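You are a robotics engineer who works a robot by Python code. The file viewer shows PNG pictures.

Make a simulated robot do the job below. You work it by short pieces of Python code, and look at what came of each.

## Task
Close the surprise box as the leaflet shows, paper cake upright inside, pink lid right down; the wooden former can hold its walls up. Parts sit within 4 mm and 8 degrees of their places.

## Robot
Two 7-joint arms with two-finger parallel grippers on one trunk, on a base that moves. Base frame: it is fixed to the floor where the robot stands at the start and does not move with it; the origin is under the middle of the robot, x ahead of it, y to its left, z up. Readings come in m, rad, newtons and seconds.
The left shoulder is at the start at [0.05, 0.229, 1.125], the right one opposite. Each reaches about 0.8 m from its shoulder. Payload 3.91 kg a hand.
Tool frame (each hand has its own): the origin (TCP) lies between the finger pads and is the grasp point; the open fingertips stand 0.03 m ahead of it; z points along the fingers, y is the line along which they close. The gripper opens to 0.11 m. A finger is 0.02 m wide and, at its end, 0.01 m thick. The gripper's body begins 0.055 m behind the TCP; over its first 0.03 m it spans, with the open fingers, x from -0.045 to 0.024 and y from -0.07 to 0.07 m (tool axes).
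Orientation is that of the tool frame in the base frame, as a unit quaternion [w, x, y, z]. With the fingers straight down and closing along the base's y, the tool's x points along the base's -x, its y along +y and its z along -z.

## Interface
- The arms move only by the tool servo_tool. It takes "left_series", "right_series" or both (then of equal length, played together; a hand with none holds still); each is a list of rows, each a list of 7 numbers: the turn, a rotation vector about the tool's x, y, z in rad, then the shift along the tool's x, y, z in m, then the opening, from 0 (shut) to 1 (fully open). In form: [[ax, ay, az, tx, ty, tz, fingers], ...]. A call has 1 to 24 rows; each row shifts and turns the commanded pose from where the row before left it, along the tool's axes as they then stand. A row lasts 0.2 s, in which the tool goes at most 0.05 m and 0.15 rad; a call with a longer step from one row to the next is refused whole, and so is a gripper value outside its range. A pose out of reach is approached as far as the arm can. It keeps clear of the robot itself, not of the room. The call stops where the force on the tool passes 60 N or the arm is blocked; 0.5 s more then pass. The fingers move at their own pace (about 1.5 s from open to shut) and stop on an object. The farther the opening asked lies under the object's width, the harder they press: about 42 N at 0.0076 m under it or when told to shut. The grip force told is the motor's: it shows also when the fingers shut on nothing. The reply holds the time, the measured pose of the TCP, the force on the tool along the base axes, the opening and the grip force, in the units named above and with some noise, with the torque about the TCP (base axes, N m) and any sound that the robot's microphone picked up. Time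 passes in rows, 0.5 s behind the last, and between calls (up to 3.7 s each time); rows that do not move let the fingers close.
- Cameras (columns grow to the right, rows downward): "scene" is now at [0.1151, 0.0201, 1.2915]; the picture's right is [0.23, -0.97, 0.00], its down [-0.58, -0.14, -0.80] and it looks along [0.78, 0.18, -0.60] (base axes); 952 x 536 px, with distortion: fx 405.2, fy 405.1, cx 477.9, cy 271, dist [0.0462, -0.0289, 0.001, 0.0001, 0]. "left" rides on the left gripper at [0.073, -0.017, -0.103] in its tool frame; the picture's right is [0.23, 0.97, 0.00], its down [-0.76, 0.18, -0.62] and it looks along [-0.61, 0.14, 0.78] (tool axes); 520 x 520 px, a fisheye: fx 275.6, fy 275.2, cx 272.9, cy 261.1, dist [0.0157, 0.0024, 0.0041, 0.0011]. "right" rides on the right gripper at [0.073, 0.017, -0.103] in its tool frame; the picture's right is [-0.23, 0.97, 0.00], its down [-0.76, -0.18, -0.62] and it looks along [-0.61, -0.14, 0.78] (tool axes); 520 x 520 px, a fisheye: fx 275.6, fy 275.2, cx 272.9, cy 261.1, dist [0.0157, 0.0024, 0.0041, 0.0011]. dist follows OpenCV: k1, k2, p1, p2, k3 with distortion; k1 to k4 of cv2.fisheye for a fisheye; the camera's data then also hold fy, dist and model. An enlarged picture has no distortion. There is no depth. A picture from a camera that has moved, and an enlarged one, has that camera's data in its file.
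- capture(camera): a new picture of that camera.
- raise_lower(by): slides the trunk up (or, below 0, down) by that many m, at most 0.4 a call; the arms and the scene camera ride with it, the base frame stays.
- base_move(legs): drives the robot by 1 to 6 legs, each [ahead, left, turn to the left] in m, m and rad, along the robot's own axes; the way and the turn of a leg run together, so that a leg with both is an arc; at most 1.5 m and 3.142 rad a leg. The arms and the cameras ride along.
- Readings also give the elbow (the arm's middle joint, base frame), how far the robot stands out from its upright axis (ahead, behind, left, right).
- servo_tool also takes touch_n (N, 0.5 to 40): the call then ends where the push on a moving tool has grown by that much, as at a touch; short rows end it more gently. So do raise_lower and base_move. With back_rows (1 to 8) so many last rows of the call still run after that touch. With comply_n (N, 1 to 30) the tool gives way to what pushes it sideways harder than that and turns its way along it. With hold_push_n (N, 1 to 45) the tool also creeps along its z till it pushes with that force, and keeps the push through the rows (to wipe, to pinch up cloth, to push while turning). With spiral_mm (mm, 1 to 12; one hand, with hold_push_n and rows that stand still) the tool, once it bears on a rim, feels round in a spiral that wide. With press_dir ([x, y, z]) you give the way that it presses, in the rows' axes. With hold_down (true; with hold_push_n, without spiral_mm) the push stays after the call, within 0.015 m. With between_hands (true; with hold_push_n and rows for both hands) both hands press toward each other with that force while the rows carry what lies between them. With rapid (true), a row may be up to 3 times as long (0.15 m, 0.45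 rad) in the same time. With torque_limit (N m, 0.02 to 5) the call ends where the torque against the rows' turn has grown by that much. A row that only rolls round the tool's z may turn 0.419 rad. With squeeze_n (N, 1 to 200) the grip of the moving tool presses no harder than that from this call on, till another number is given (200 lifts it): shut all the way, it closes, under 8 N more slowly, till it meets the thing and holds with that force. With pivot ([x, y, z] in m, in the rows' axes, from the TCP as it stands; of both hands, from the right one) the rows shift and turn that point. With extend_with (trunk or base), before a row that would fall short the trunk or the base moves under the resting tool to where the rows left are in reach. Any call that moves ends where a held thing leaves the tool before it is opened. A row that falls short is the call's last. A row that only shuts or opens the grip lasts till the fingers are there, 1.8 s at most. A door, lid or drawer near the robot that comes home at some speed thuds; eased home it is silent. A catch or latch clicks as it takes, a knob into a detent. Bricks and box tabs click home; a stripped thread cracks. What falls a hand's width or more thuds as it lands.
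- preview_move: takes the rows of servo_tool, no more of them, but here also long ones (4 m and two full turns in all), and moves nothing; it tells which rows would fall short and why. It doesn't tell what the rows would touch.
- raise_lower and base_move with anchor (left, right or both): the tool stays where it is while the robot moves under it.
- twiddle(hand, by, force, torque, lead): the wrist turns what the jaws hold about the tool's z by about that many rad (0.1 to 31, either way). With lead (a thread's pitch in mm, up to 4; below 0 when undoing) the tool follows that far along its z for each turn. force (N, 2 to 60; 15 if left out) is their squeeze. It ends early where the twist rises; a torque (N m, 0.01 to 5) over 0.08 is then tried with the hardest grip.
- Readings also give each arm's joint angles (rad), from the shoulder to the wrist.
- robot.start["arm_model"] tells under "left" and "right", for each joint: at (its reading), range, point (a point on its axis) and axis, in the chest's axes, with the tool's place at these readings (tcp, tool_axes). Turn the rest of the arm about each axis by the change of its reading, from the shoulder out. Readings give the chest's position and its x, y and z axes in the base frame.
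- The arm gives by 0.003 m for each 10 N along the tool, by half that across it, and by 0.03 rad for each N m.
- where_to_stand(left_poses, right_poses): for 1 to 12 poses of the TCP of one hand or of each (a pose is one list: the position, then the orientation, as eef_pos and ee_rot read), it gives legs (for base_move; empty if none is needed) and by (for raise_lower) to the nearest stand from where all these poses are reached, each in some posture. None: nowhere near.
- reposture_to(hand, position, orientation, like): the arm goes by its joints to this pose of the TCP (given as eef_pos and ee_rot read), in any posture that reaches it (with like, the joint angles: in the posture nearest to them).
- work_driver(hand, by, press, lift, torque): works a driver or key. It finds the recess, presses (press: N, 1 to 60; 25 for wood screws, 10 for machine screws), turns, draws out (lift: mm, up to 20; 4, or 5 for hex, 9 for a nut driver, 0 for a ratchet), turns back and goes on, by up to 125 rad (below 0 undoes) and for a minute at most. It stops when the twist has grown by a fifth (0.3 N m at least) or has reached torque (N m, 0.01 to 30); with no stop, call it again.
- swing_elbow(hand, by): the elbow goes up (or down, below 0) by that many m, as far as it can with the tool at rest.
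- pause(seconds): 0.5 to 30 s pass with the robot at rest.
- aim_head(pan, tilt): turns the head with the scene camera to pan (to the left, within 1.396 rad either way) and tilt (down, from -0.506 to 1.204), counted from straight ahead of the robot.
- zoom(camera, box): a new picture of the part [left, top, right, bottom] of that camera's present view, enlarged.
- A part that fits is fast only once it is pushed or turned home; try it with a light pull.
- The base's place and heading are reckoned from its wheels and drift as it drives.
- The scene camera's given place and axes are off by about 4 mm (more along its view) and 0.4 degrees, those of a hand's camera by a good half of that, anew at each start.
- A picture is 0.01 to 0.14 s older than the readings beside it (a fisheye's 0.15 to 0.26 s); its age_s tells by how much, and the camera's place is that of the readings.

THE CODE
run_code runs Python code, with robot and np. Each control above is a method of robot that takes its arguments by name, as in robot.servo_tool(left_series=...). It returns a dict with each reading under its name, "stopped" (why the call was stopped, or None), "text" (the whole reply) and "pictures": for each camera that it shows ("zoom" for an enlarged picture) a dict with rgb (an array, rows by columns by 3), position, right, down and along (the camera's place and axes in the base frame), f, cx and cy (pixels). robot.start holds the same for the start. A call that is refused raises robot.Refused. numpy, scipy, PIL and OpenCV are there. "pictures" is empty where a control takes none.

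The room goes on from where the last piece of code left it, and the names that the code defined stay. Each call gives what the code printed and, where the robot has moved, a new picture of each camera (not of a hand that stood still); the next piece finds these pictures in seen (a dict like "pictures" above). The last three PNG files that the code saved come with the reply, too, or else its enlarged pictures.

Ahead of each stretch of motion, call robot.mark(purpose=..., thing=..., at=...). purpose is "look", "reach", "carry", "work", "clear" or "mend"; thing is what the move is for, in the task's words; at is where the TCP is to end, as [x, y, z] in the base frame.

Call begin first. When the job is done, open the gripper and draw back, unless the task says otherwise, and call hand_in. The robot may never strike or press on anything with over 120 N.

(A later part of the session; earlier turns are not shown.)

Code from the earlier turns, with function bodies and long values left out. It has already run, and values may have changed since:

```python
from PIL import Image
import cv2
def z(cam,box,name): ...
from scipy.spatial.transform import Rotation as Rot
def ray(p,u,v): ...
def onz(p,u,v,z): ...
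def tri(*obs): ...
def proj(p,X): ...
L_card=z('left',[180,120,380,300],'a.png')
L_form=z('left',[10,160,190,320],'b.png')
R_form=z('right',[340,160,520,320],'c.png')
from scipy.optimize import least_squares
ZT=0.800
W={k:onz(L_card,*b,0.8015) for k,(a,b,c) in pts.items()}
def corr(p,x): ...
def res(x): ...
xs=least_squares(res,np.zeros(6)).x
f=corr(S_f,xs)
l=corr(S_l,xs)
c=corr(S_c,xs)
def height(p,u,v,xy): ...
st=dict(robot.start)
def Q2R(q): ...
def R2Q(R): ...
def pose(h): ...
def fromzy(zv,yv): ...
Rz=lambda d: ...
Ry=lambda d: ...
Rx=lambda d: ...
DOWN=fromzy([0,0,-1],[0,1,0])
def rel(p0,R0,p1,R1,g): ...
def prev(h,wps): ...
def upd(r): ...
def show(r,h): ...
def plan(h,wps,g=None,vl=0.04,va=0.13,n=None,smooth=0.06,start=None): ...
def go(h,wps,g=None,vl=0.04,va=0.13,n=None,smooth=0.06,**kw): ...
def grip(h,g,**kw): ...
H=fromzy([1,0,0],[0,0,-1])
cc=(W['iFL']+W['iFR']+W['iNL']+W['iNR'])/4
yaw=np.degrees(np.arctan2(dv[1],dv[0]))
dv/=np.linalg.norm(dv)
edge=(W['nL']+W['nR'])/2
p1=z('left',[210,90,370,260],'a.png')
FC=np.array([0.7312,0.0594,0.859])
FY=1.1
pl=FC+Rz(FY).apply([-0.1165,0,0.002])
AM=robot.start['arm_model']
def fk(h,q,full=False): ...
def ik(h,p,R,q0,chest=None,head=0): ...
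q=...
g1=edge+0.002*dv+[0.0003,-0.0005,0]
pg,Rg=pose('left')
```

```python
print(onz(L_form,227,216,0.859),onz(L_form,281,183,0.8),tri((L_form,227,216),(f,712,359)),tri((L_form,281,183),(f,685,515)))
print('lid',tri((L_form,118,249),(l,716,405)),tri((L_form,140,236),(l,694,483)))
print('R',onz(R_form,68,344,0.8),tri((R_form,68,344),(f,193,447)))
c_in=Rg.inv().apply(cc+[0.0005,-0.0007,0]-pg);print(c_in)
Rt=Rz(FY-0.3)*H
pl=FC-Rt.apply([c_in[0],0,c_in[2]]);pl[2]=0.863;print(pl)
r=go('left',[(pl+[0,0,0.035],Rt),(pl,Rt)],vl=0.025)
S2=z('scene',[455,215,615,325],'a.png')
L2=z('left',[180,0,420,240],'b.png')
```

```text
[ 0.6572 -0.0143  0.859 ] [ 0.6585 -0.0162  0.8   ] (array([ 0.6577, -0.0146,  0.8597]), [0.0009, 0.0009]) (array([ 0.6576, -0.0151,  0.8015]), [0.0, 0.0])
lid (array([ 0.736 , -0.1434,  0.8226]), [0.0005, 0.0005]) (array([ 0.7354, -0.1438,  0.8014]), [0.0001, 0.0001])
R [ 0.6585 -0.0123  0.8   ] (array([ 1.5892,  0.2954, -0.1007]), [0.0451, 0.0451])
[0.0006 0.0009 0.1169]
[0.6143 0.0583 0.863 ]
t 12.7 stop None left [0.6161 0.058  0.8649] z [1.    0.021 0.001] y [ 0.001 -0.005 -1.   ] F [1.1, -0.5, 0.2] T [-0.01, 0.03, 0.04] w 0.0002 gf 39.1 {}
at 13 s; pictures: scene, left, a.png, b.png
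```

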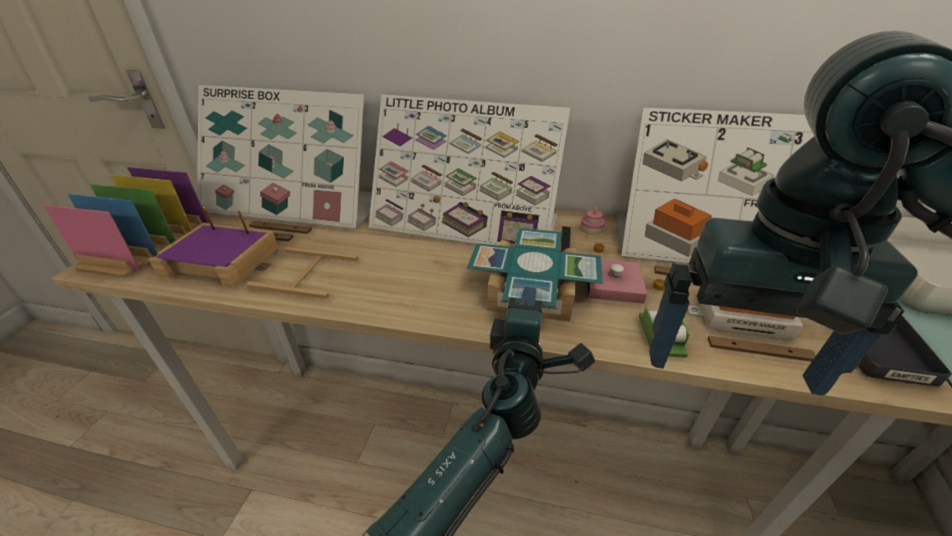

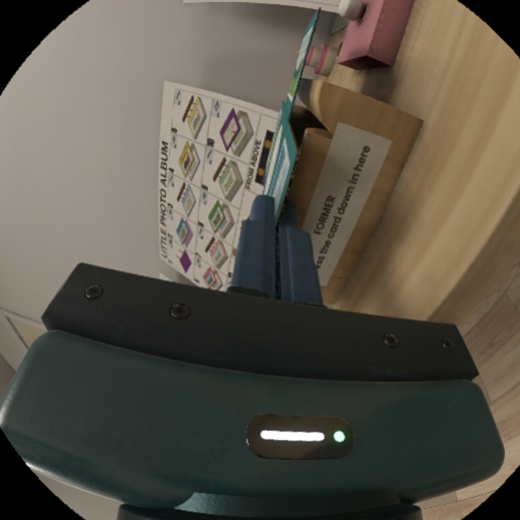

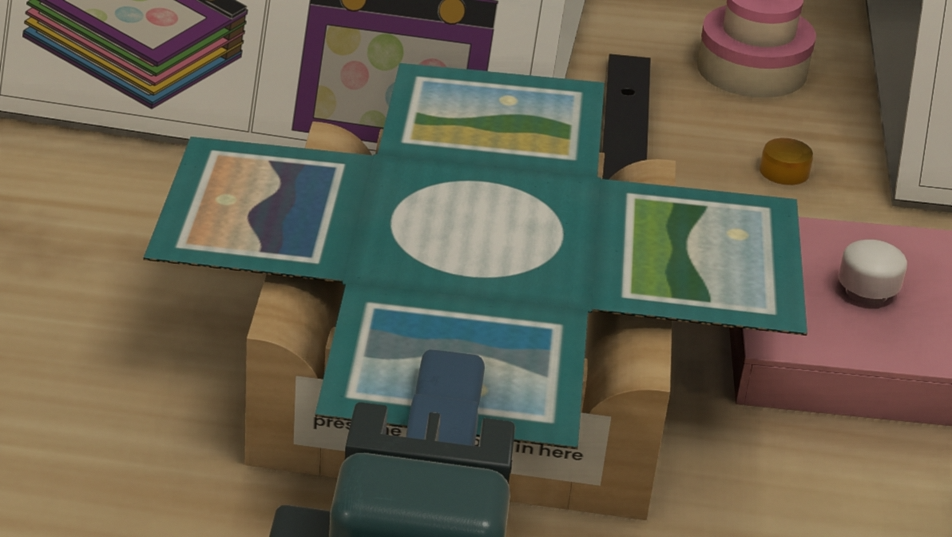

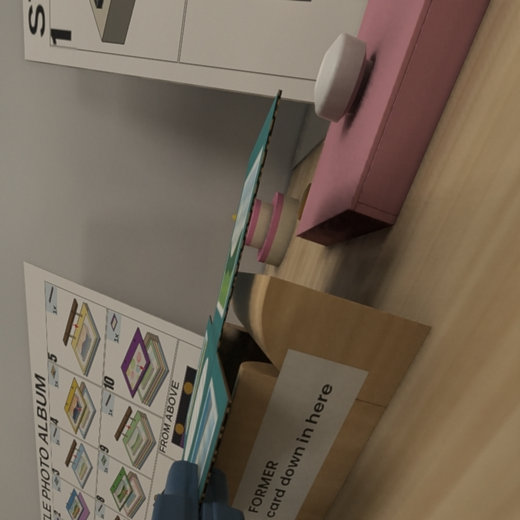

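```python
s2=corr(S2,xs)
print('RN',tri((s2,806,333),(L2,279,90)),'nR',tri((s2,577,445),(L2,229,397)))
print('former FR top',tri((s2,670,392),(L2,268,277)),'bot',tri((s2,647,519),(L2,430,326)))
cp={'farL':(399,64),'farR':(604,82),'LF':(190,138),'LN':(145,258),'RF':(797,200),'RN':(806,333),'nL':(316,415),'nR':(577,445)}
for zz in (0.865,0.866):
    X={k:onz(s2,*v,zz) for k,v in cp.items()};print(zz,np.mean(list(X.values()),0))
    d=X['LF']+X['LN']-X['RF']-X['RN'];print(np.degrees(np.arctan2(-d[0],d[1])),np.linalg.norm(d)/2)
    d=X['farL']+X['farR']-X['nL']-X['nR'];print(np.degrees(np.arctan2(d[1],d[0])),np.linalg.norm(d)/2)
for zz in (0.859,0.86):
    X=[onz(f,*v,zz) for v in[(197,294),(712,359),(719,78),(276,31)]];print(np.mean(X,0),X)
```

```text
RN (array([ 0.6923, -0.0606,  0.8664]), [0.0014, 0.0014]) nR (array([0.6189, 0.0128, 0.865 ]), [0.0013, 0.0013])
former FR top (array([ 0.6614, -0.016 ,  0.8575]), [0.0008, 0.0008]) bot (array([ 0.6682, -0.0164,  0.792 ]), [0.0008, 0.0008])
0.865 [0.7329 0.0597 0.865 ]
1.7757027302940724 0.23646339806006547
1.511013866751752 0.23317600479683326
0.866 [0.7314 0.0596 0.866 ]
1.7757027302940613 0.2359101546197
1.5110138667517525 0.23263045273185062
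[0.7313 0.0597 0.859 ] [array([0.6571, 0.1312, 0.859 ]), array([ 0.6598, -0.015 ,  0.859 ]), array([ 0.8057, -0.0119,  0.859 ]), array([0.8027, 0.1344, 0.859 ])]
[0.7299 0.0596 0.86  ] [array([0.6558, 0.1309, 0.86  ]), array([ 0.6586, -0.015 ,  0.86  ]), array([ 0.8041, -0.0118,  0.86  ]), array([0.8011, 0.1342, 0.86  ])]
at 13 s; pictures: none, as the robot has not moved
```

```python
p,R=pose('left')
r=go('left',[(p+[-0.001,0.0008,-0.0048],Rz(-0.4)*R)],n=3)
robot.mark(purpose='clear',thing='surprise box card',at=[0.55,0.058,0.86])
r=grip('left',0.25)
S3=z('scene',[455,215,615,325],'a.png')
for by in (0.0,0.1,0.15):
  for bx in (0.34,0.36,0.38,0.40):
    for hd in (0,15):
      out=[]
      for pt in ([0.992,-0.051,0.855],[0.992,-0.051,0.96],[0.731,0.06,0.96],[0.731,0.06,0.85]):
        q,e1,e2=ik('right',pt,DOWN,np.array(st['right_joint angles']),chest=[bx,by,1.125],head=hd);out.append((round(e1,3),round(e2,2),round(q[3],2),round(q[5],2)))
      print(bx,by,hd,out)
```

```text
t 14.0 stop None left [0.6137 0.0596 0.8606] z [1.    0.012 0.006] y [ 0.006 -0.002 -1.   ] F [-0.4, 0.6, 1.2] T [0.08, -0.07, 0.02] w 0.0002 gf 39.4 {}
t 14.7 stop None left [0.615  0.0589 0.8599] z [1.    0.012 0.006] y [ 0.006 -0.002 -1.   ] F [0.0, 0.0, -0.1] T [0.02, 0.0, 0.02] w 0.0272 gf 0.0 {}
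0.34 0.0 0 [(np.float64(0.012), np.float64(0.05), np.float64(0.13), np.float64(1.4)), (np.float64(0.009), np.float64(0.04), np.float64(0.13), np.float64(1.58)), (np.float64(0.0), np.float64(0.0), np.float64(1.63), np.float64(1.82)), (np.float64(0.0), np.float64(0.0), np.float64(1.59), np.float64(1.66))]
0.34 0.0 15 [(np.float64(0.0), np.float64(0.0), np.float64(0.85), np.float64(1.53)), (np.float64(0.0), np.float64(0.0), np.float64(0.89), np.float64(1.72)), (np.float64(0.0), np.float64(0.0), np.float64(1.88), np.float64(1.86)), (np.float64(0.0), np.float64(0.0), np.float64(1.85), np.float64(1.69))]
0.36 0.0 0 [(np.float64(0.001), np.float64(0.01), np.float64(0.14), np.float64(1.45)), (np.float64(0.0), np.float64(0.0), np.float64(0.3), np.float64(1.64)), (np.float64(0.0), np.float64(0.0), np.float64(1.7), np.float64(1.83)), (np.float64(0.0), np.float64(0.0), np.float64(1.66), np.float64(1.67))]
0.36 0.0 15 [(np.float64(0.0), np.float64(0.0), np.float64(1.01), np.float64(1.55)), (np.float64(0.0), np.float64(0.0), np.float64(1.05), np.float64(1.74)), (np.float64(0.0), np.float64(0.0), np.float64(1.94), np.float64(1.86)), (np.float64(0.0), np.float64(0.0), np.float64(1.91), np.float64(1.71))]
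0.38 0.0 0 [(np.float64(0.0), np.float64(0.0), np.float64(0.6), np.float64(1.51)), (np.float64(0.0), np.float64(0.0), np.float64(0.66), np.float64(1.68)), (np.float64(0.0), np.float64(0.0), np.float64(1.77), np.float64(1.83)), (np.float64(0.0), np.float64(0.0), np.float64(1.73), np.float64(1.69))]
0.38 0.0 15 [(np.float64(0.0), np.float64(0.0), np.float64(1.15), np.float64(1.56)), (np.float64(0.0), np.float64(0.0), np.float64(1.18), np.float64(1.76)), (np.float64(0.0), np.float64(0.0), np.float64(2.0), np.float64(1.87)), (np.float64(0.0), np.float64(0.0), np.float64(1.96), np.float64(1.72))]
0.4 0.0 0 [(np.float64(0.0), np.float64(0.0), np.float64(0.81), np.float64(1.53)), (np.float64(0.0), np.float64(0.0), np.float64(0.86), np.float64(1.71)), (np.float64(0.0), np.float64(0.0), np.float64(1.83), np.float64(1.84)), (np.float64(0.0), np.float64(0.0), np.float64(1.79), np.float64(1.71))]
0.4 0.0 15 [(np.float64(0.0), np.float64(0.0), np.float64(1.27), np.float64(1.58)), (np.float64(0.0), np.float64(0.0), np.float64(1.3), np.float64(1.77)), (np.float64(0.0), np.float64(0.0), np.float64(2.05), np.float64(1.87)), (np.float64(0.0), np.float64(0.0), np.float64(2.02), np.float64(1.74))]
0.34 0.1 0 [(np.float64(0.001), np.float64(0.0), np.float64(0.16), np.float64(1.45)), (np.float64(0.0), np.float64(0.0), np.float64(0.36), np.float64(1.65)), (np.float64(0.0), np.float64(0.0), np.float64(1.89), np.float64(1.85)), (np.float64(0.0), np.float64(0.0), np.float64(1.85), np.float64(1.67))]
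0.34 0.1 15 [(np.float64(0.0), np.float64(0.0), np.float64(1.01), np.float64(1.54)), (np.float64(0.0), np.float64(0.0), np.float64(1.05), np.float64(1.74)), (np.float64(0.0), np.float64(0.0), np.float64(2.13), np.float64(1.86)), (np.float64(0.0), np.float64(0.0), np.float64(2.09), np.float64(1.67))]
0.36 0.1 0 [(np.float64(0.0), np.float64(0.0), np.float64(0.63), np.float64(1.51)), (np.float64(0.0), np.float64(0.0), np.float64(0.69), np.float64(1.69)), (np.float64(0.0), np.float64(0.0), np.float64(1.96), np.float64(1.86)), (np.float64(0.0), np.float64(0.0), np.float64(1.92), np.float64(1.69))]
0.36 0.1 15 [(np.float64(0.0), np.float64(0.0), np.float64(1.15), np.float64(1.55)), (np.float64(0.0), np.float64(0.0), np.float64(1.19), np.float64(1.76)), (np.float64(0.0), np.float64(0.0), np.float64(2.2), np.float64(1.86)), (np.float64(0.0), np.float64(0.0), np.float64(2.16), np.float64(1.68))]
0.38 0.1 0 [(np.float64(0.0), np.float64(0.0), np.float64(0.84), np.float64(1.53)), (np.float64(0.0), np.float64(0.0), np.float64(0.89), np.float64(1.71)), (np.float64(0.0), np.float64(0.0), np.float64(2.03), np.float64(1.86)), (np.float64(0.0), np.float64(0.0), np.float64(1.99), np.float64(1.7))]
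0.38 0.1 15 [(np.float64(0.0), np.float64(0.0), np.float64(1.28), np.float64(1.56)), (np.float64(0.0), np.float64(0.0), np.float64(1.31), np.float64(1.77)), (np.float64(0.0), np.float64(0.0), np.float64(2.26), np.float64(1.86)), (np.float64(0.0), np.float64(0.0), np.float64(2.22), np.float64(1.69))]
0.4 0.1 0 [(np.float64(0.0), np.float64(0.0), np.float64(1.01), np.float64(1.55)), (np.float64(0.0), np.float64(0.0), np.float64(1.05), np.float64(1.73)), (np.float64(0.0), np.float64(0.0), np.float64(2.1), np.float64(1.87)), (np.float64(0.0), np.float64(0.0), np.float64(2.06), np.float64(1.72))]
0.4 0.1 15 [(np.float64(0.0), np.float64(0.0), np.float64(1.39), np.float64(1.56)), (np.float64(0.0), np.float64(0.0), np.float64(1.42), np.float64(1.78)), (np.float64(0.0), np.float64(0.0), np.float64(2.32), np.float64(1.87)), (np.float64(0.0), np.float64(0.0), np.float64(2.28), np.float64(1.71))]
0.34 0.15 0 [(np.float64(0.0), np.float64(0.0), np.float64(0.34), np.float64(1.47)), (np.float64(0.0), np.float64(0.0), np.float64(0.46), np.float64(1.66)), (np.float64(0.0), np.float64(0.0), np.float64(1.98), np.float64(1.85)), (np.float64(0.0), np.float64(0.0), np.float64(1.94), np.float64(1.66))]
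0.34 0.15 15 [(np.float64(0.0), np.float64(0.0), np.float64(1.03), np.float64(1.53)), (np.float64(0.0), np.float64(0.0), np.float64(1.07), np.float64(1.74)), (np.float64(0.0), np.float64(0.0), np.float64(2.22), np.float64(1.84)), (np.float64(0.0), np.float64(0.0), np.float64(2.18), np.float64(1.62))]
0.36 0.15 0 [(np.float64(0.0), np.float64(0.0), np.float64(0.68), np.float64(1.51)), (np.float64(0.0), np.float64(0.0), np.float64(0.74), np.float64(1.69)), (np.float64(0.0), np.float64(0.0), np.float64(2.05), np.float64(1.86)), (np.float64(0.0), np.float64(0.0), np.float64(2.01), np.float64(1.68))]
0.36 0.15 15 [(np.float64(0.0), np.float64(0.0), np.float64(1.17), np.float64(1.54)), (np.float64(0.0), np.float64(0.0), np.float64(1.21), np.float64(1.76)), (np.float64(0.0), np.float64(0.0), np.float64(2.29), np.float64(1.84)), (np.float64(0.0), np.float64(0.0), np.float64(2.24), np.float64(1.63))]
0.38 0.15 0 [(np.float64(0.0), np.float64(0.0), np.float64(0.89), np.float64(1.53)), (np.float64(0.0), np.float64(0.0), np.float64(0.93), np.float64(1.72)), (np.float64(0.0), np.float64(0.0), np.float64(2.12), np.float64(1.87)), (np.float64(0.0), np.float64(0.0), np.float64(2.08), np.float64(1.69))]
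0.38 0.15 15 [(np.float64(0.0), np.float64(0.0), np.float64(1.29), np.float64(1.54)), (np.float64(0.0), np.float64(0.0), np.float64(1.33), np.float64(1.77)), (np.float64(0.0), np.float64(0.0), np.float64(2.35), np.float64(1.84)), (np.float64(0.0), np.float64(0.0), np.float64(2.31), np.float64(1.64))]
0.4 0.15 0 [(np.float64(0.0), np.float64(0.0), np.float64(1.04), np.float64(1.55)), (np.float64(0.0), np.float64(0.0), np.float64(1.08), np.float64(1.74)), (np.float64(0.0), np.float64(0.0), np.float64(2.19), np.float64(1.87)), (np.float64(0.0), np.float64(0.0), np.float64(2.15), np.float64(1.7))]
0.4 0.15 15 [(np.float64(0.0), np.float64(0.0), np.float64(1.41), np.float64(1.55)), (np.float64(0.0), np.float64(0.0), np.float64(1.44), np.float64(1.78)), (np.float64(0.0), np.float64(0.0), np.float64(2.42), np.float64(1.84)), (np.float64(0.0), np.float64(0.0), np.float64(2.37), np.float64(1.65))]
at 15 s; pictures: scene, left, a.png
```

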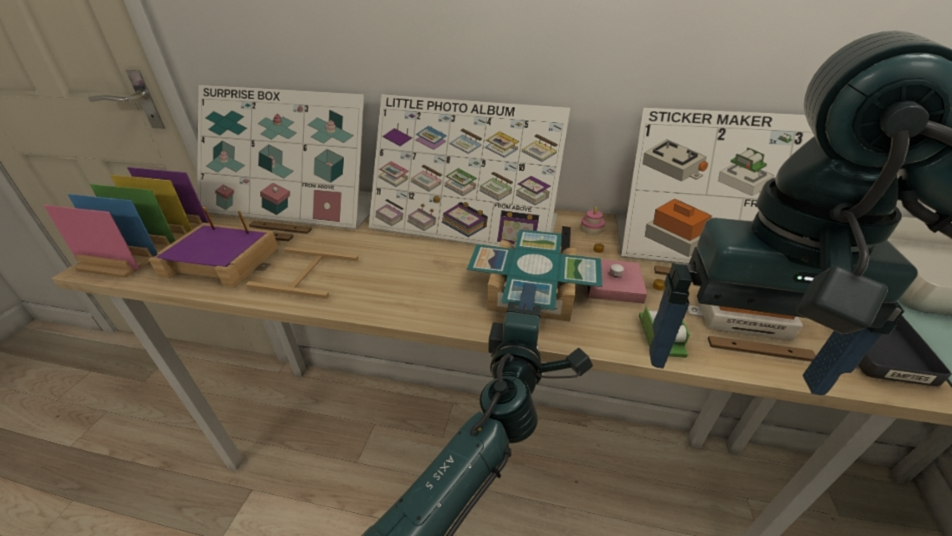

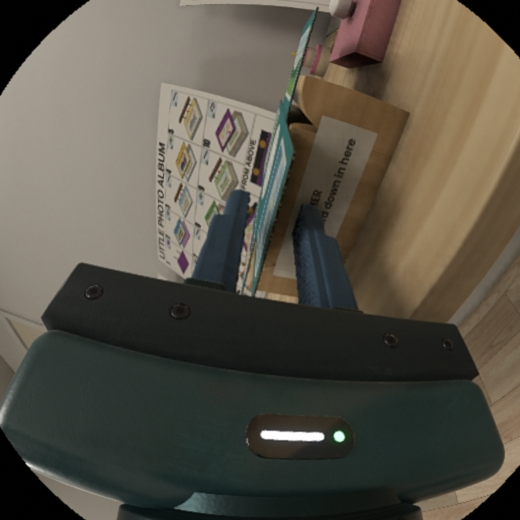

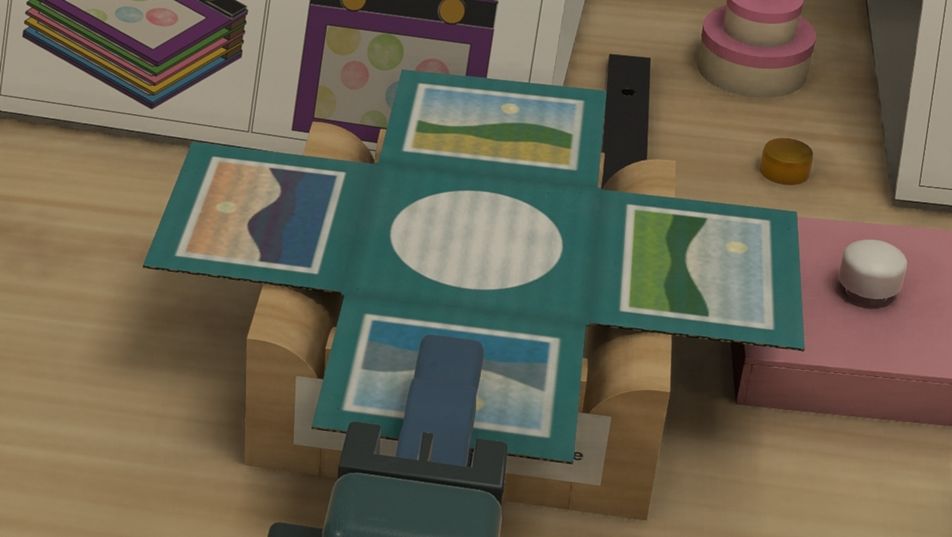

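```python
s3=corr(S3,xs)
cp={'farL':(402,71),'farR':(606,90),'LF':(192,143),'LN':(144,265),'RF':(797,212),'RN':(803,347),'nL':(313,428),'nR':(573,461)}
X={k:onz(s3,*v,0.8605) for k,v in cp.items()};print(np.mean(list(X.values()),0))
d=X['LF']+X['LN']-X['RF']-X['RN'];print(np.degrees(np.arctan2(-d[0],d[1])),np.linalg.norm(d)/2)
d=X['farL']+X['farR']-X['nL']-X['nR'];print(np.degrees(np.arctan2(d[1],d[0])),np.linalg.norm(d)/2)
CK=np.array([0.9915,-0.053])
for nm,uv in {'tier1 top centre':(461,222),'tier2 top centre':(472,159),'candle tip':(483,99)}.items(): print(nm,height(c,*uv,CK))
print('tier1 w',np.linalg.norm(onz(c,366,213,0.822)-onz(c,557,228,0.822)),'tier2 w',np.linalg.norm(onz(c,408,155,0.842)-onz(c,536,164,0.842)))
print('tri candle',tri((c,483,99),(L2,232,217)))
sc0=corr(robot.start['pictures']['scene'],xs)
a=onz(sc0,622,256,ZT);print('sticker leaflet bottom-left',a,onz(sc0,690,261,ZT));b=onz(sc0,370,229,ZT);print('album bottom-left',b,onz(sc0,495,245,ZT))
for xx in(0.9,0.93,0.96,0.99):
    o,d=ray(sc0,643,108);o2,d2=ray(sc0,570,108);print(xx,o+d*(xx-o[0])/d[0],o2+d2*(xx-o2[0])/d2[0])
print('album top right',tri((sc0,570,108),(seen['left'],161,83)),'album top left',tri((sc0,381,94),(L2,0,0))[0]*0)
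print('wall',onz(c,300,128,ZT),onz(c,640,158,ZT),onz(c,168,151,ZT))
```

```text
[0.7329 0.0595 0.8605]
0.712871766722264 0.2370462793524452
1.0399620278730555 0.23709035232416073
tier1 top centre [ 0.9917 -0.0503  0.8187]
tier2 top centre [ 0.9917 -0.0501  0.8388]
candle tip [ 0.9917 -0.05    0.8575]
tier1 w 0.05256785356755083 tier2 w 0.03476422513188601
tri candle (array([ 0.9973, -0.0514,  0.8548]), [0.0009, 0.0009])
sticker leaflet bottom-left [ 0.8887 -0.1134  0.8   ] [ 0.8999 -0.2491  0.8   ]
album bottom-left [0.8768 0.4634 0.8   ] [0.8727 0.1597 0.8   ]
0.9 [ 0.9    -0.0886  1.0979] [0.9    0.0342 1.0921]
0.93 [ 0.93   -0.0928  1.0904] [0.93   0.0346 1.0844]
0.96 [ 0.96   -0.0971  1.083 ] [0.96   0.0351 1.0767]
0.99 [ 0.99   -0.1014  1.0755] [0.99   0.0355 1.069 ]
album top right (array([1.0041, 0.0349, 1.0655]), [0.0008, 0.0008]) album top left [0. 0. 0.]
wall [ 1.0754 -0.0046  0.8   ] [ 1.0781 -0.1061  0.8   ] [1.0517 0.0342 0.8   ]
at 15 s; pictures: none, as the robot has not moved
```

```python
def grid(pic,p,R,plane,name,rng1,rng2,off=0,scale=1):
    im=cv2.resize(pic['rgb'].copy(),None,fx=scale,fy=scale,interpolation=cv2.INTER_CUBIC)
    def P(a,b):
        v=[a,off,b] if plane=='xz' else [off,a,b]
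        return tuple(int(round(t)) for t in proj(pic,p+R.apply(v))[0]*scale)
    for a in rng1:
        for b0,b1 in zip(rng2[:-1],rng2[1:]): cv2.line(im,P(a,b0),P(a,b1),(255,255,0),1)
        cv2.putText(im,'%d'%round(a*1000),P(a,rng2[-1]),0,0.4,(255,0,0),1)
    for b in rng2:
        for a0,a1 in zip(rng1[:-1],rng1[1:]): cv2.line(im,P(a0,b),P(a1,b),(255,255,0),1)
        cv2.putText(im,'%d'%round(b*1000),P(rng1[-1],b),0,0.4,(255,0,0),1)
    Image.fromarray(im).save(name)
G1=corr(robot.zoom(camera='scene',box=[440,270,640,450])['pictures']['zoom'],xs)
grid(G1,*pose('left'),'xz','a.png',np.arange(-0.06,0.121,0.02),np.arange(-0.25,0.031,0.02))
G2=corr(robot.zoom(camera='scene',box=[600,20,952,410])['pictures']['zoom'],xs)
grid(G2,*pose('right'),'yz','b.png',np.arange(-0.08,0.081,0.02),np.arange(-0.25,0.031,0.02))
G3=corr(robot.zoom(camera='scene',box=[620,210,940,410])['pictures']['zoom'],xs)
grid(G3,*pose('right'),'yz','c.png',np.arange(-0.08,0.081,0.02),np.arange(-0.13,0.031,0.02))
```

```text
at 15 s; pictures: a.png, b.png, c.png
```

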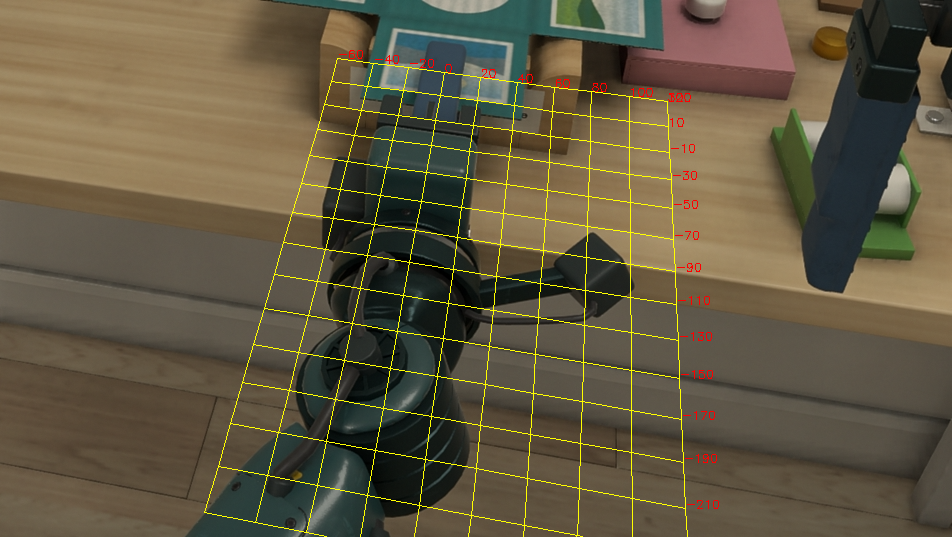

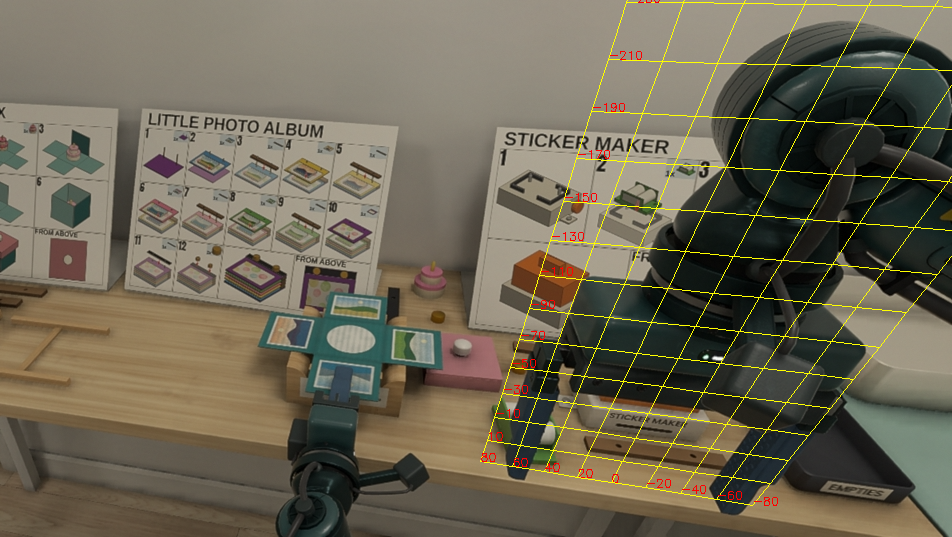

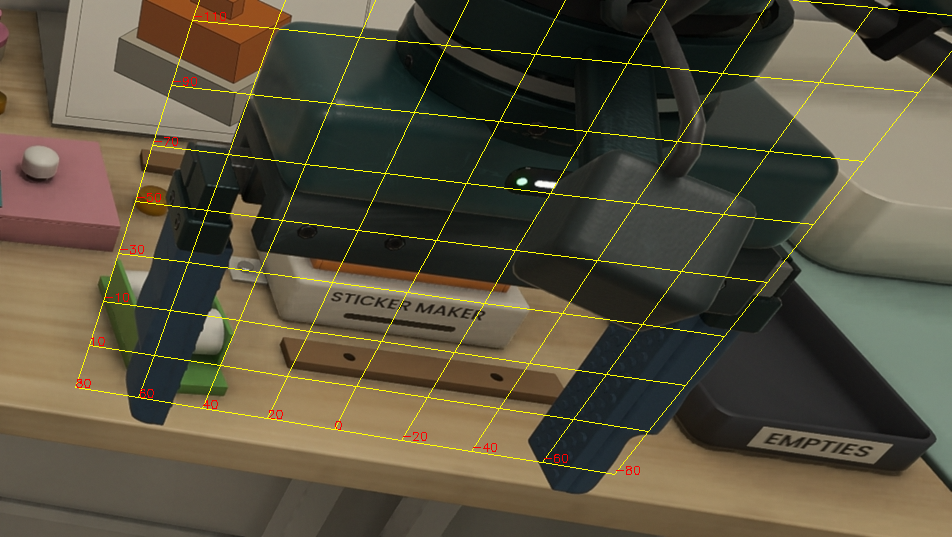

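```python
p,R=pose('left')
print(st['left_joint angles'],st['left_elbow'])
Rp=Rz(-80)*Ry(22)*H;pp=np.array([0.375,0.23,0.93])
wps=[(p+[-0.06,0,0],R),(p+[-0.11,0.015,0.012],Rz(-8)*R),(pp,Rp)]
rows=plan('left',wps,smooth=0.04)
print(len(rows),robot.preview_move(left_series=rows)['text'])
q=np.array(st['left_joint angles']);p_,R_=p,R
for row in rows:
    p_=p_+R_.apply(row[3:6]);R_=R_*Rot.from_rotvec(row[:3]);q,e1,e2=ik('left',p_,R_,q)
    print(p_.round(3),q.round(2),(fk('left',q,True)[2][3]+st['chest position']).round(3),round(e1,4))
def handcam(h,p,R):
    s=1 if h=='left' else -1
    c0=robot.start['pictures'][h];p0=np.array(robot.start[h+'_eef_pos']);R0=Q2R(robot.start[h+'_ee_rot'])
    q=dict(c0);D=R*R0.inv()
    for k in('right','down','along'): q[k]=D.apply(c0[k])
    q['position']=p+D.apply(np.array(c0['position'])-p0);return q
hc=handcam('left',pp+[0.39,0.06,0],Rp);print(hc['position'],proj(hc,[[0.68,0.11,0.877],[0.78,0.11,0.877],[0.68,0.01,0.877],[0.78,0.01,0.877],[0.73,0.06,0.93]]))
```

```text
[0.302, -0.08, -0.473, 1.408, -1.257, -0.513, 2.861] [0.1577, 0.1956, 0.837]
15 every row is in reach
[0.602 0.059 0.86 ] [ 0.26 -0.07 -0.48  1.46 -1.25 -0.52  2.84] [0.147 0.197 0.832] 0.0
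[0.575 0.059 0.86 ] [ 0.19 -0.06 -0.5   1.56 -1.23 -0.55  2.8 ] [0.124 0.202 0.824] 0.0
[0.537 0.065 0.865] [ 0.08  0.03 -0.54  1.73 -1.14 -0.55  2.72] [0.093 0.227 0.817] 0.0
[0.506 0.077 0.872] [ 0.04  0.19 -0.58  1.89 -0.96 -0.54  2.65] [0.077 0.276 0.819] 0.0
[0.49  0.092 0.879] [ 0.06  0.4  -0.63  2.   -0.73 -0.54  2.6 ] [0.084 0.337 0.836] 0.0
[0.477 0.107 0.884] [ 0.1   0.59 -0.67  2.08 -0.55 -0.49  2.59] [0.092 0.392 0.864] 0.0
[0.465 0.122 0.89 ] [ 0.15  0.78 -0.71  2.13 -0.4  -0.41  2.6 ] [0.099 0.439 0.901] 0.0
[0.452 0.138 0.896] [ 0.21  0.96 -0.76  2.16 -0.28 -0.29  2.63] [0.103 0.475 0.944] 0.0
[0.439 0.153 0.901] [ 0.3   1.13 -0.83  2.17 -0.19 -0.15  2.66] [0.106 0.502 0.988] 0.0
[0.426 0.169 0.907] [ 0.46  1.27 -0.98  2.16 -0.16  0.02  2.71] [0.108 0.52  1.032] 0.0
[0.413 0.184 0.913] [ 0.63  1.36 -1.13  2.13 -0.28  0.21  2.88] [0.105 0.528 1.063] 0.0
[0.401 0.199 0.919] [ 0.7   1.42 -1.16  2.09 -0.38  0.41  3.  ] [0.098 0.532 1.079] 0.0
[0.388 0.215 0.924] [ 1.    1.46 -1.44  2.05 -0.37  0.59  3.  ] [0.097 0.535 1.098] 0.0
[0.379 0.225 0.928] [ 1.28  1.47 -1.7   2.01 -0.37  0.71  3.  ] [0.097 0.535 1.108] 0.0
[0.375 0.23  0.93 ] [ 1.42  1.47 -1.84  2.   -0.37  0.77  3.  ] [0.098 0.535 1.112] 0.0
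[0.6787 0.3659 0.9831] [[288.9894  32.2504]
 [258.6872 125.7088]
 [257.9447  23.2957]
 [237.3786  96.0309]
 [210.5864  61.1194]]
at 15 s; pictures: scene
```

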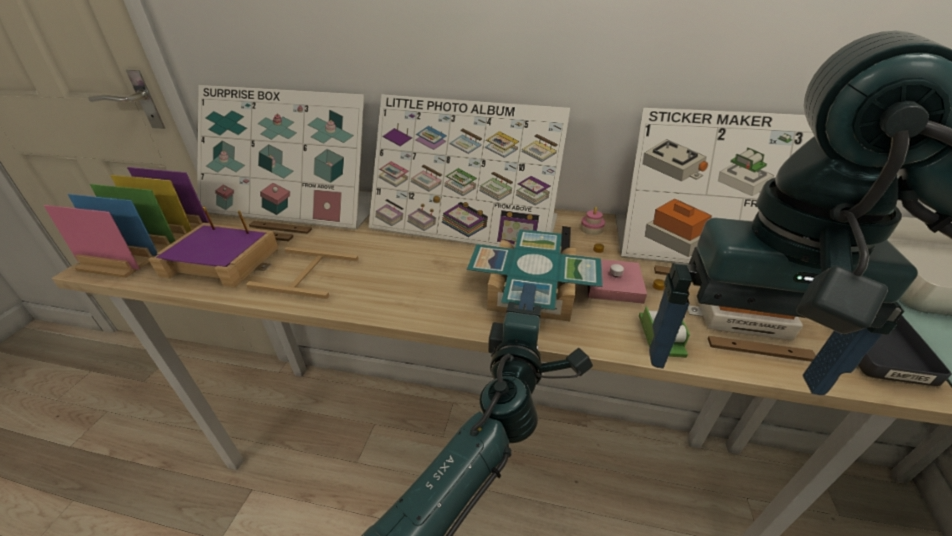

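```python
p,R=pose('left')
Rp=Rz(-82)*Ry(33)*H;pp=np.array([0.385,0.225,0.905])
wps=[(p+[-0.06,0,0],R),(p+[-0.11,0.015,0.012],Rz(-6)*Ry(5)*R),(pp,Rp)]
robot.mark(purpose='clear',thing='surprise box card',at=[float(v) for v in pp])
r=go('left',wps,smooth=0.04,vl=0.03)
print(r['text'])
```

```text
t 19.8 stop None left [0.3846 0.2268 0.9036] z [ 0.115 -0.832 -0.543] y [-0.078  0.537 -0.84 ] F [0.6, -0.6, -0.2] T [0.0, 0.02, 0.03] w 0.0272 gf 0.2 {}
time: 19.8
left_eef_pos: [0.3846, 0.2268, 0.9036]
left_ee_rot: [0.032, -0.062, 0.876, -0.477]
left_contact_force: [0.6, -0.6, -0.2]
left_ft_torque: [0.0, 0.02, 0.03]
left_width: 0.0272
left_finger_force: 0.2
left_joint angles: [2.096, 1.288, -2.58, 1.983, -0.37, 0.675, 3.018]
left_elbow: [0.1432, 0.524, 1.1558]
right_eef_pos: [0.3951, -0.1331, 1.0423]
right_ee_rot: [0.0, 0.0, 1.0, 0.0]
right_contact_force: [0.8, 0.1, -1.0]
right_ft_torque: [0.02, -0.01, 0.01]
right_width: 0.1102
right_finger_force: 0.0
right_joint angles: [1.482, 0.618, -1.093, 1.953, -1.475, 1.993, -1.801]
right_elbow: [0.3107, -0.3939, 1.1062]
left joints allow a turn about the tool's z of: [6.283, 0.0]
trunk travel left (down, up): [-0.345, 0.158]
robot x, y, heading: [-0.0025, -0.0007, 0.001]
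stands out: [0.44, 0.295, 0.593, 0.463]
chest position: [0.0005, -0.0001, 1.1218]
chest axes: [[1.0, 0.0, 0.0], [0.0, 1.0, 0.0], [0.0, 0.0, 1.0]]
head pan, tilt: [0.23, 0.641]
at 20 s; pictures: scene, left
```

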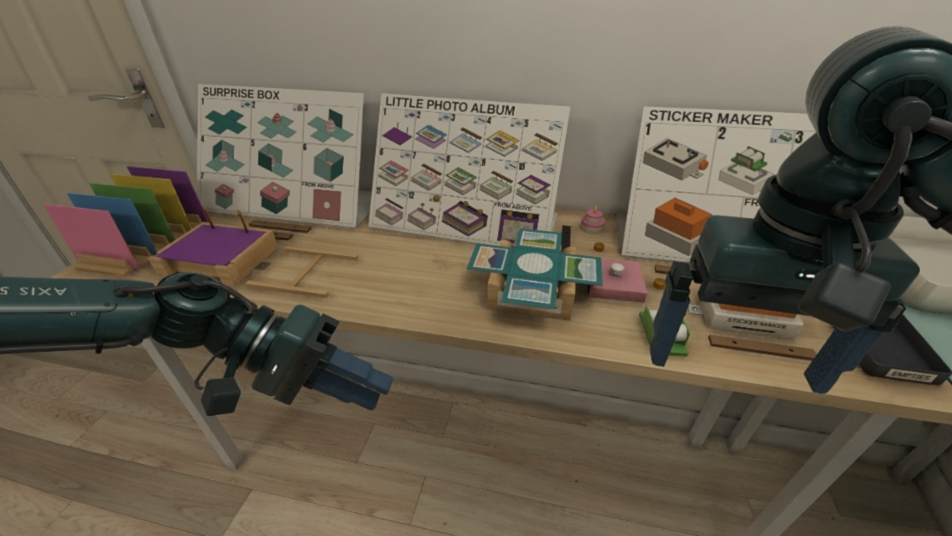

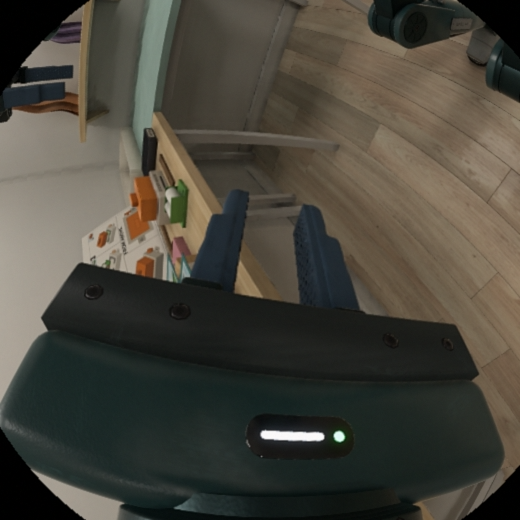

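```python
robot.mark(purpose='reach',thing='paper cake',at=[0.99,-0.05,0.85])
r=robot.base_move(legs=[[0.385,0.06,0.0]]);upd(r);print(r['text'])
r=robot.aim_head(pan=-0.1,tilt=0.85);upd(r)
```

```text
time: 22.4
left_eef_pos: [0.7743, 0.2831, 0.9042]
left_ee_rot: [0.032, -0.061, 0.876, -0.477]
left_contact_force: [0.3, 0.1, 0.3]
left_ft_torque: [-0.04, -0.02, 0.01]
left_width: 0.0272
left_finger_force: 0.0
left_joint angles: [2.098, 1.29, -2.58, 1.984, -0.372, 0.675, 3.019]
left_elbow: [0.5318, 0.5808, 1.155]
right_eef_pos: [0.783, -0.0754, 1.0441]
right_ee_rot: [0.0, 0.001, 1.0, 0.0]
right_contact_force: [-0.3, 0.1, 0.0]
right_ft_torque: [0.0, -0.02, 0.04]
right_width: 0.1102
right_finger_force: 0.0
right_joint angles: [1.484, 0.618, -1.093, 1.953, -1.475, 1.993, -1.803]
right_elbow: [0.7021, -0.3354, 1.1096]
trunk travel left (down, up): [-0.342, 0.161]
robot x, y, heading: [0.3865, 0.0569, -0.006]
stands out: [0.439, 0.295, 0.593, 0.463]
chest position: [0.388, 0.0593, 1.1219]
chest axes: [[1.0, -0.0028, 0.0005], [0.0028, 1.0, 0.0], [-0.0005, 0.0, 1.0]]
head pan, tilt: [0.23, 0.641]
at 24 s; pictures: scene, right, left
```

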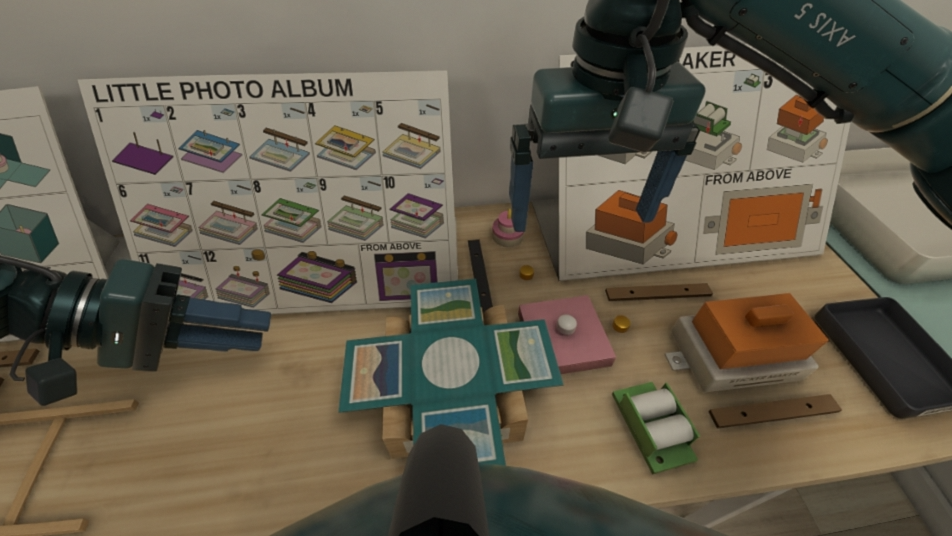

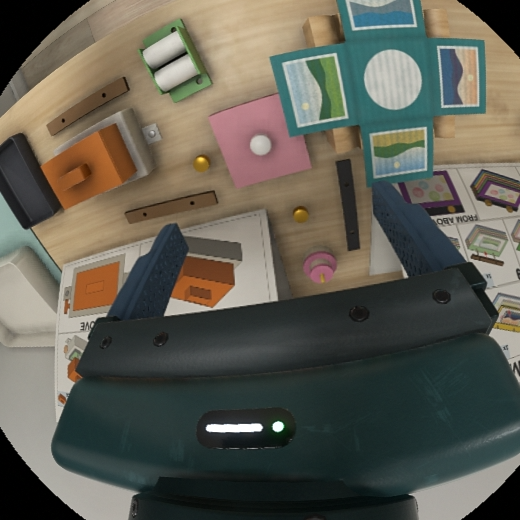

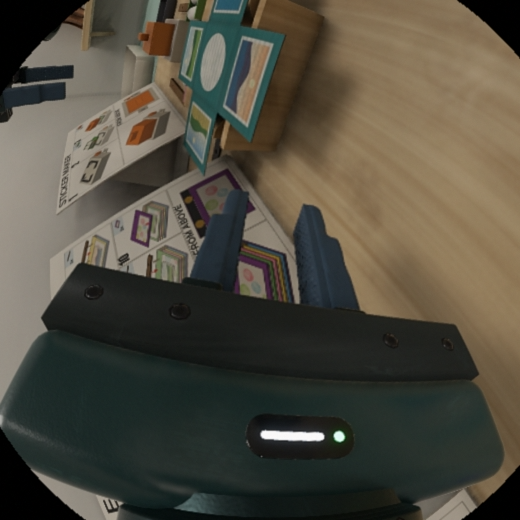

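```python
def zz(cam,box,name=None,up=1):
    p=robot.zoom(camera=cam,box=[int(v) for v in box])['pictures']['zoom']
    p=dict(p)
    if up!=1:
        p['rgb']=cv2.resize(p['rgb'],None,fx=up,fy=up,interpolation=cv2.INTER_CUBIC);p['f']*=up;p['cx']=(p['cx']+.5)*up-.5;p['cy']=(p['cy']+.5)*up-.5
        if 'fy' in p: p['fy']*=up
    if name: Image.fromarray(p['rgb']).save(name)
    return p
V1={k:dict(v) for k,v in seen.items()}
A=zz('scene',[330,260,630,470],'a.png')
B=zz('right',[260,0,500,200],'b.png',2)
Cc=zz('left',[130,0,330,180],'c.png',2)
```

```text
at 24 s; pictures: a.png, b.png, c.png
```

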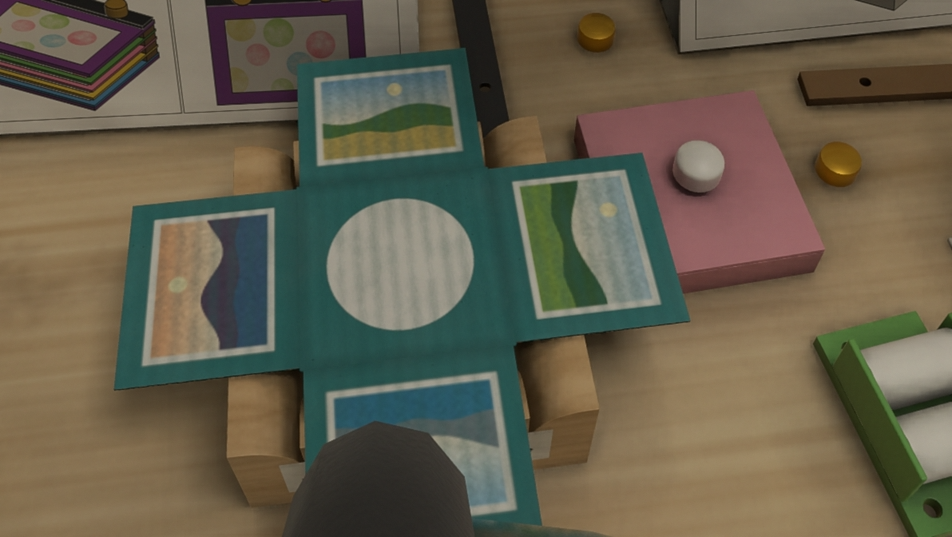

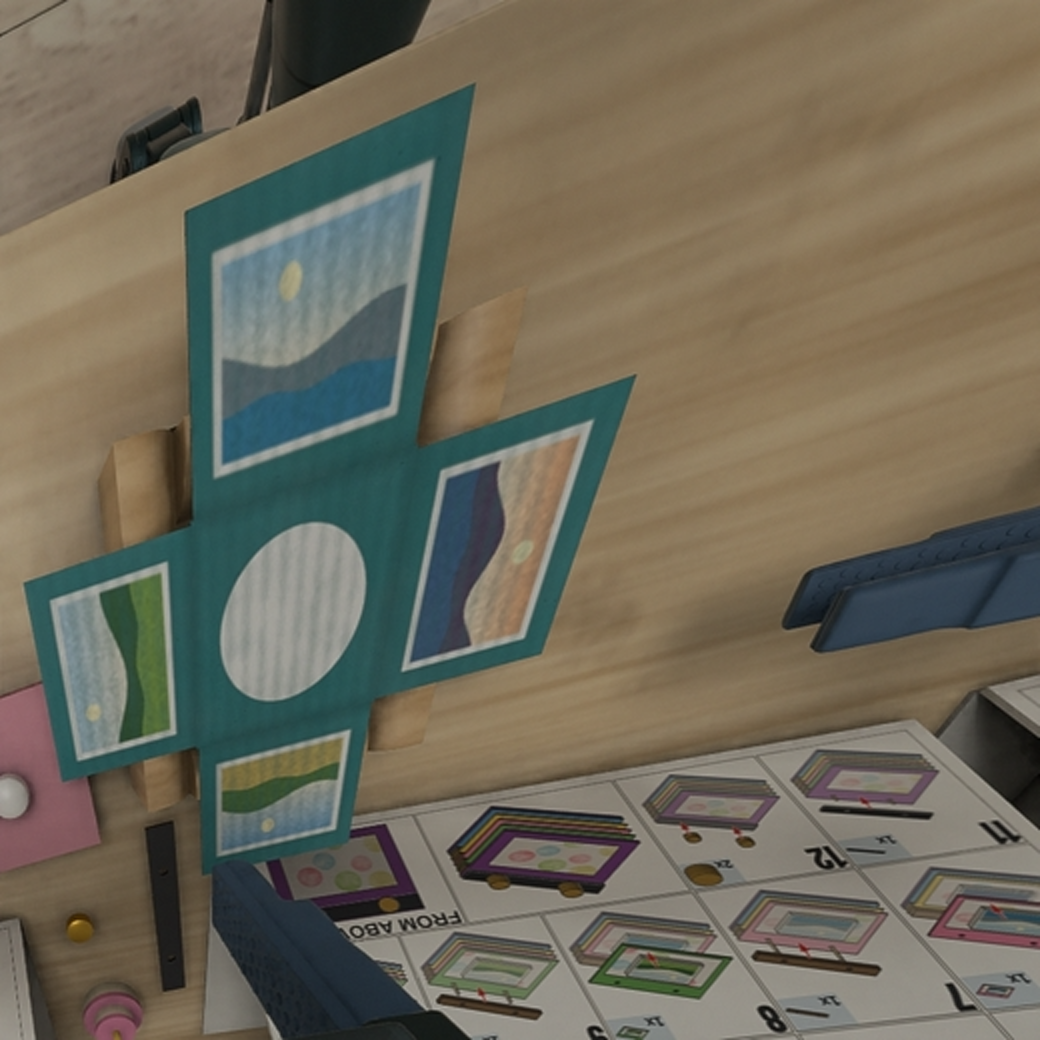

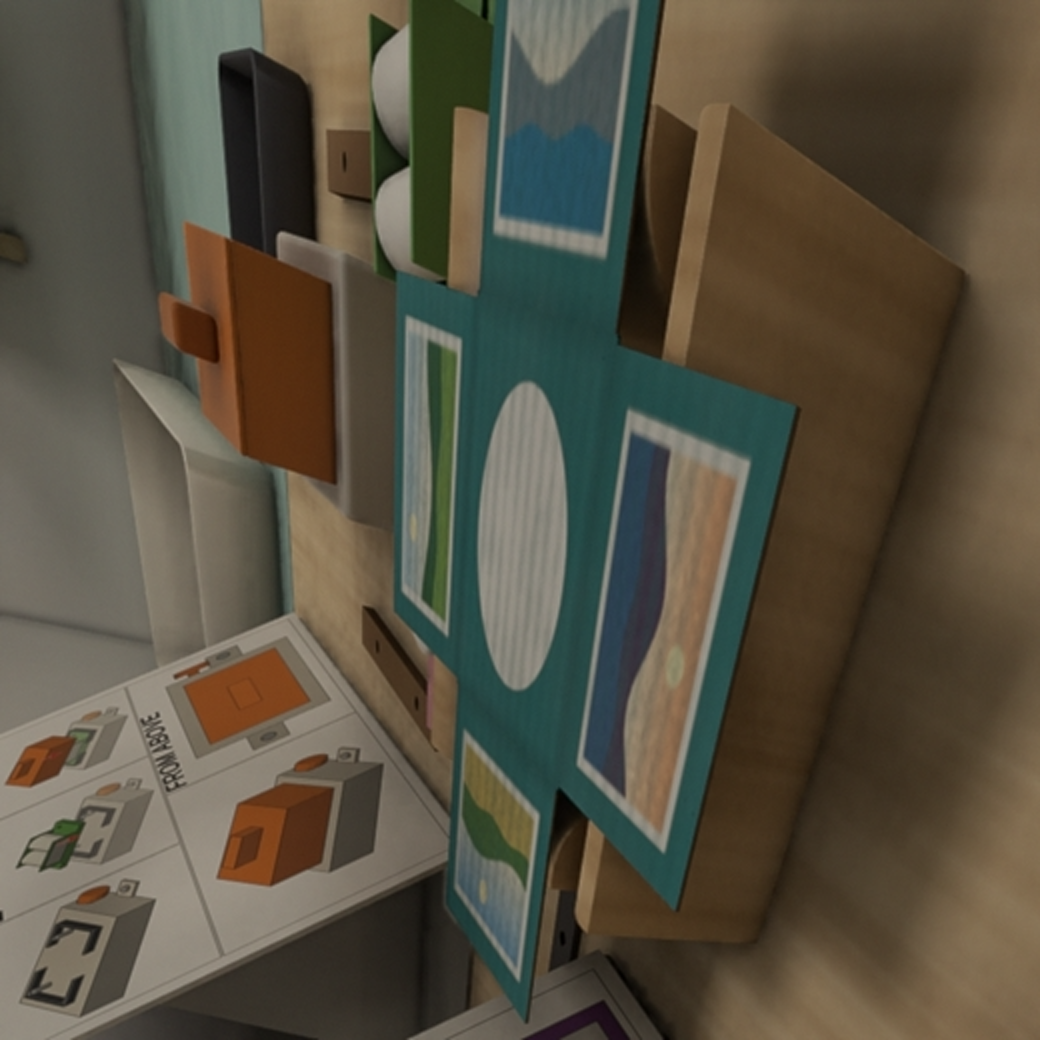

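```python
A2=zz('scene',[400,40,640,300],'a.png')
B2=zz('right',[240,160,400,320],'b.png',2)
C2=zz('left',[30,70,240,280],'c.png',2)
```

```text
at 24 s; pictures: a.png, b.png, c.png
```

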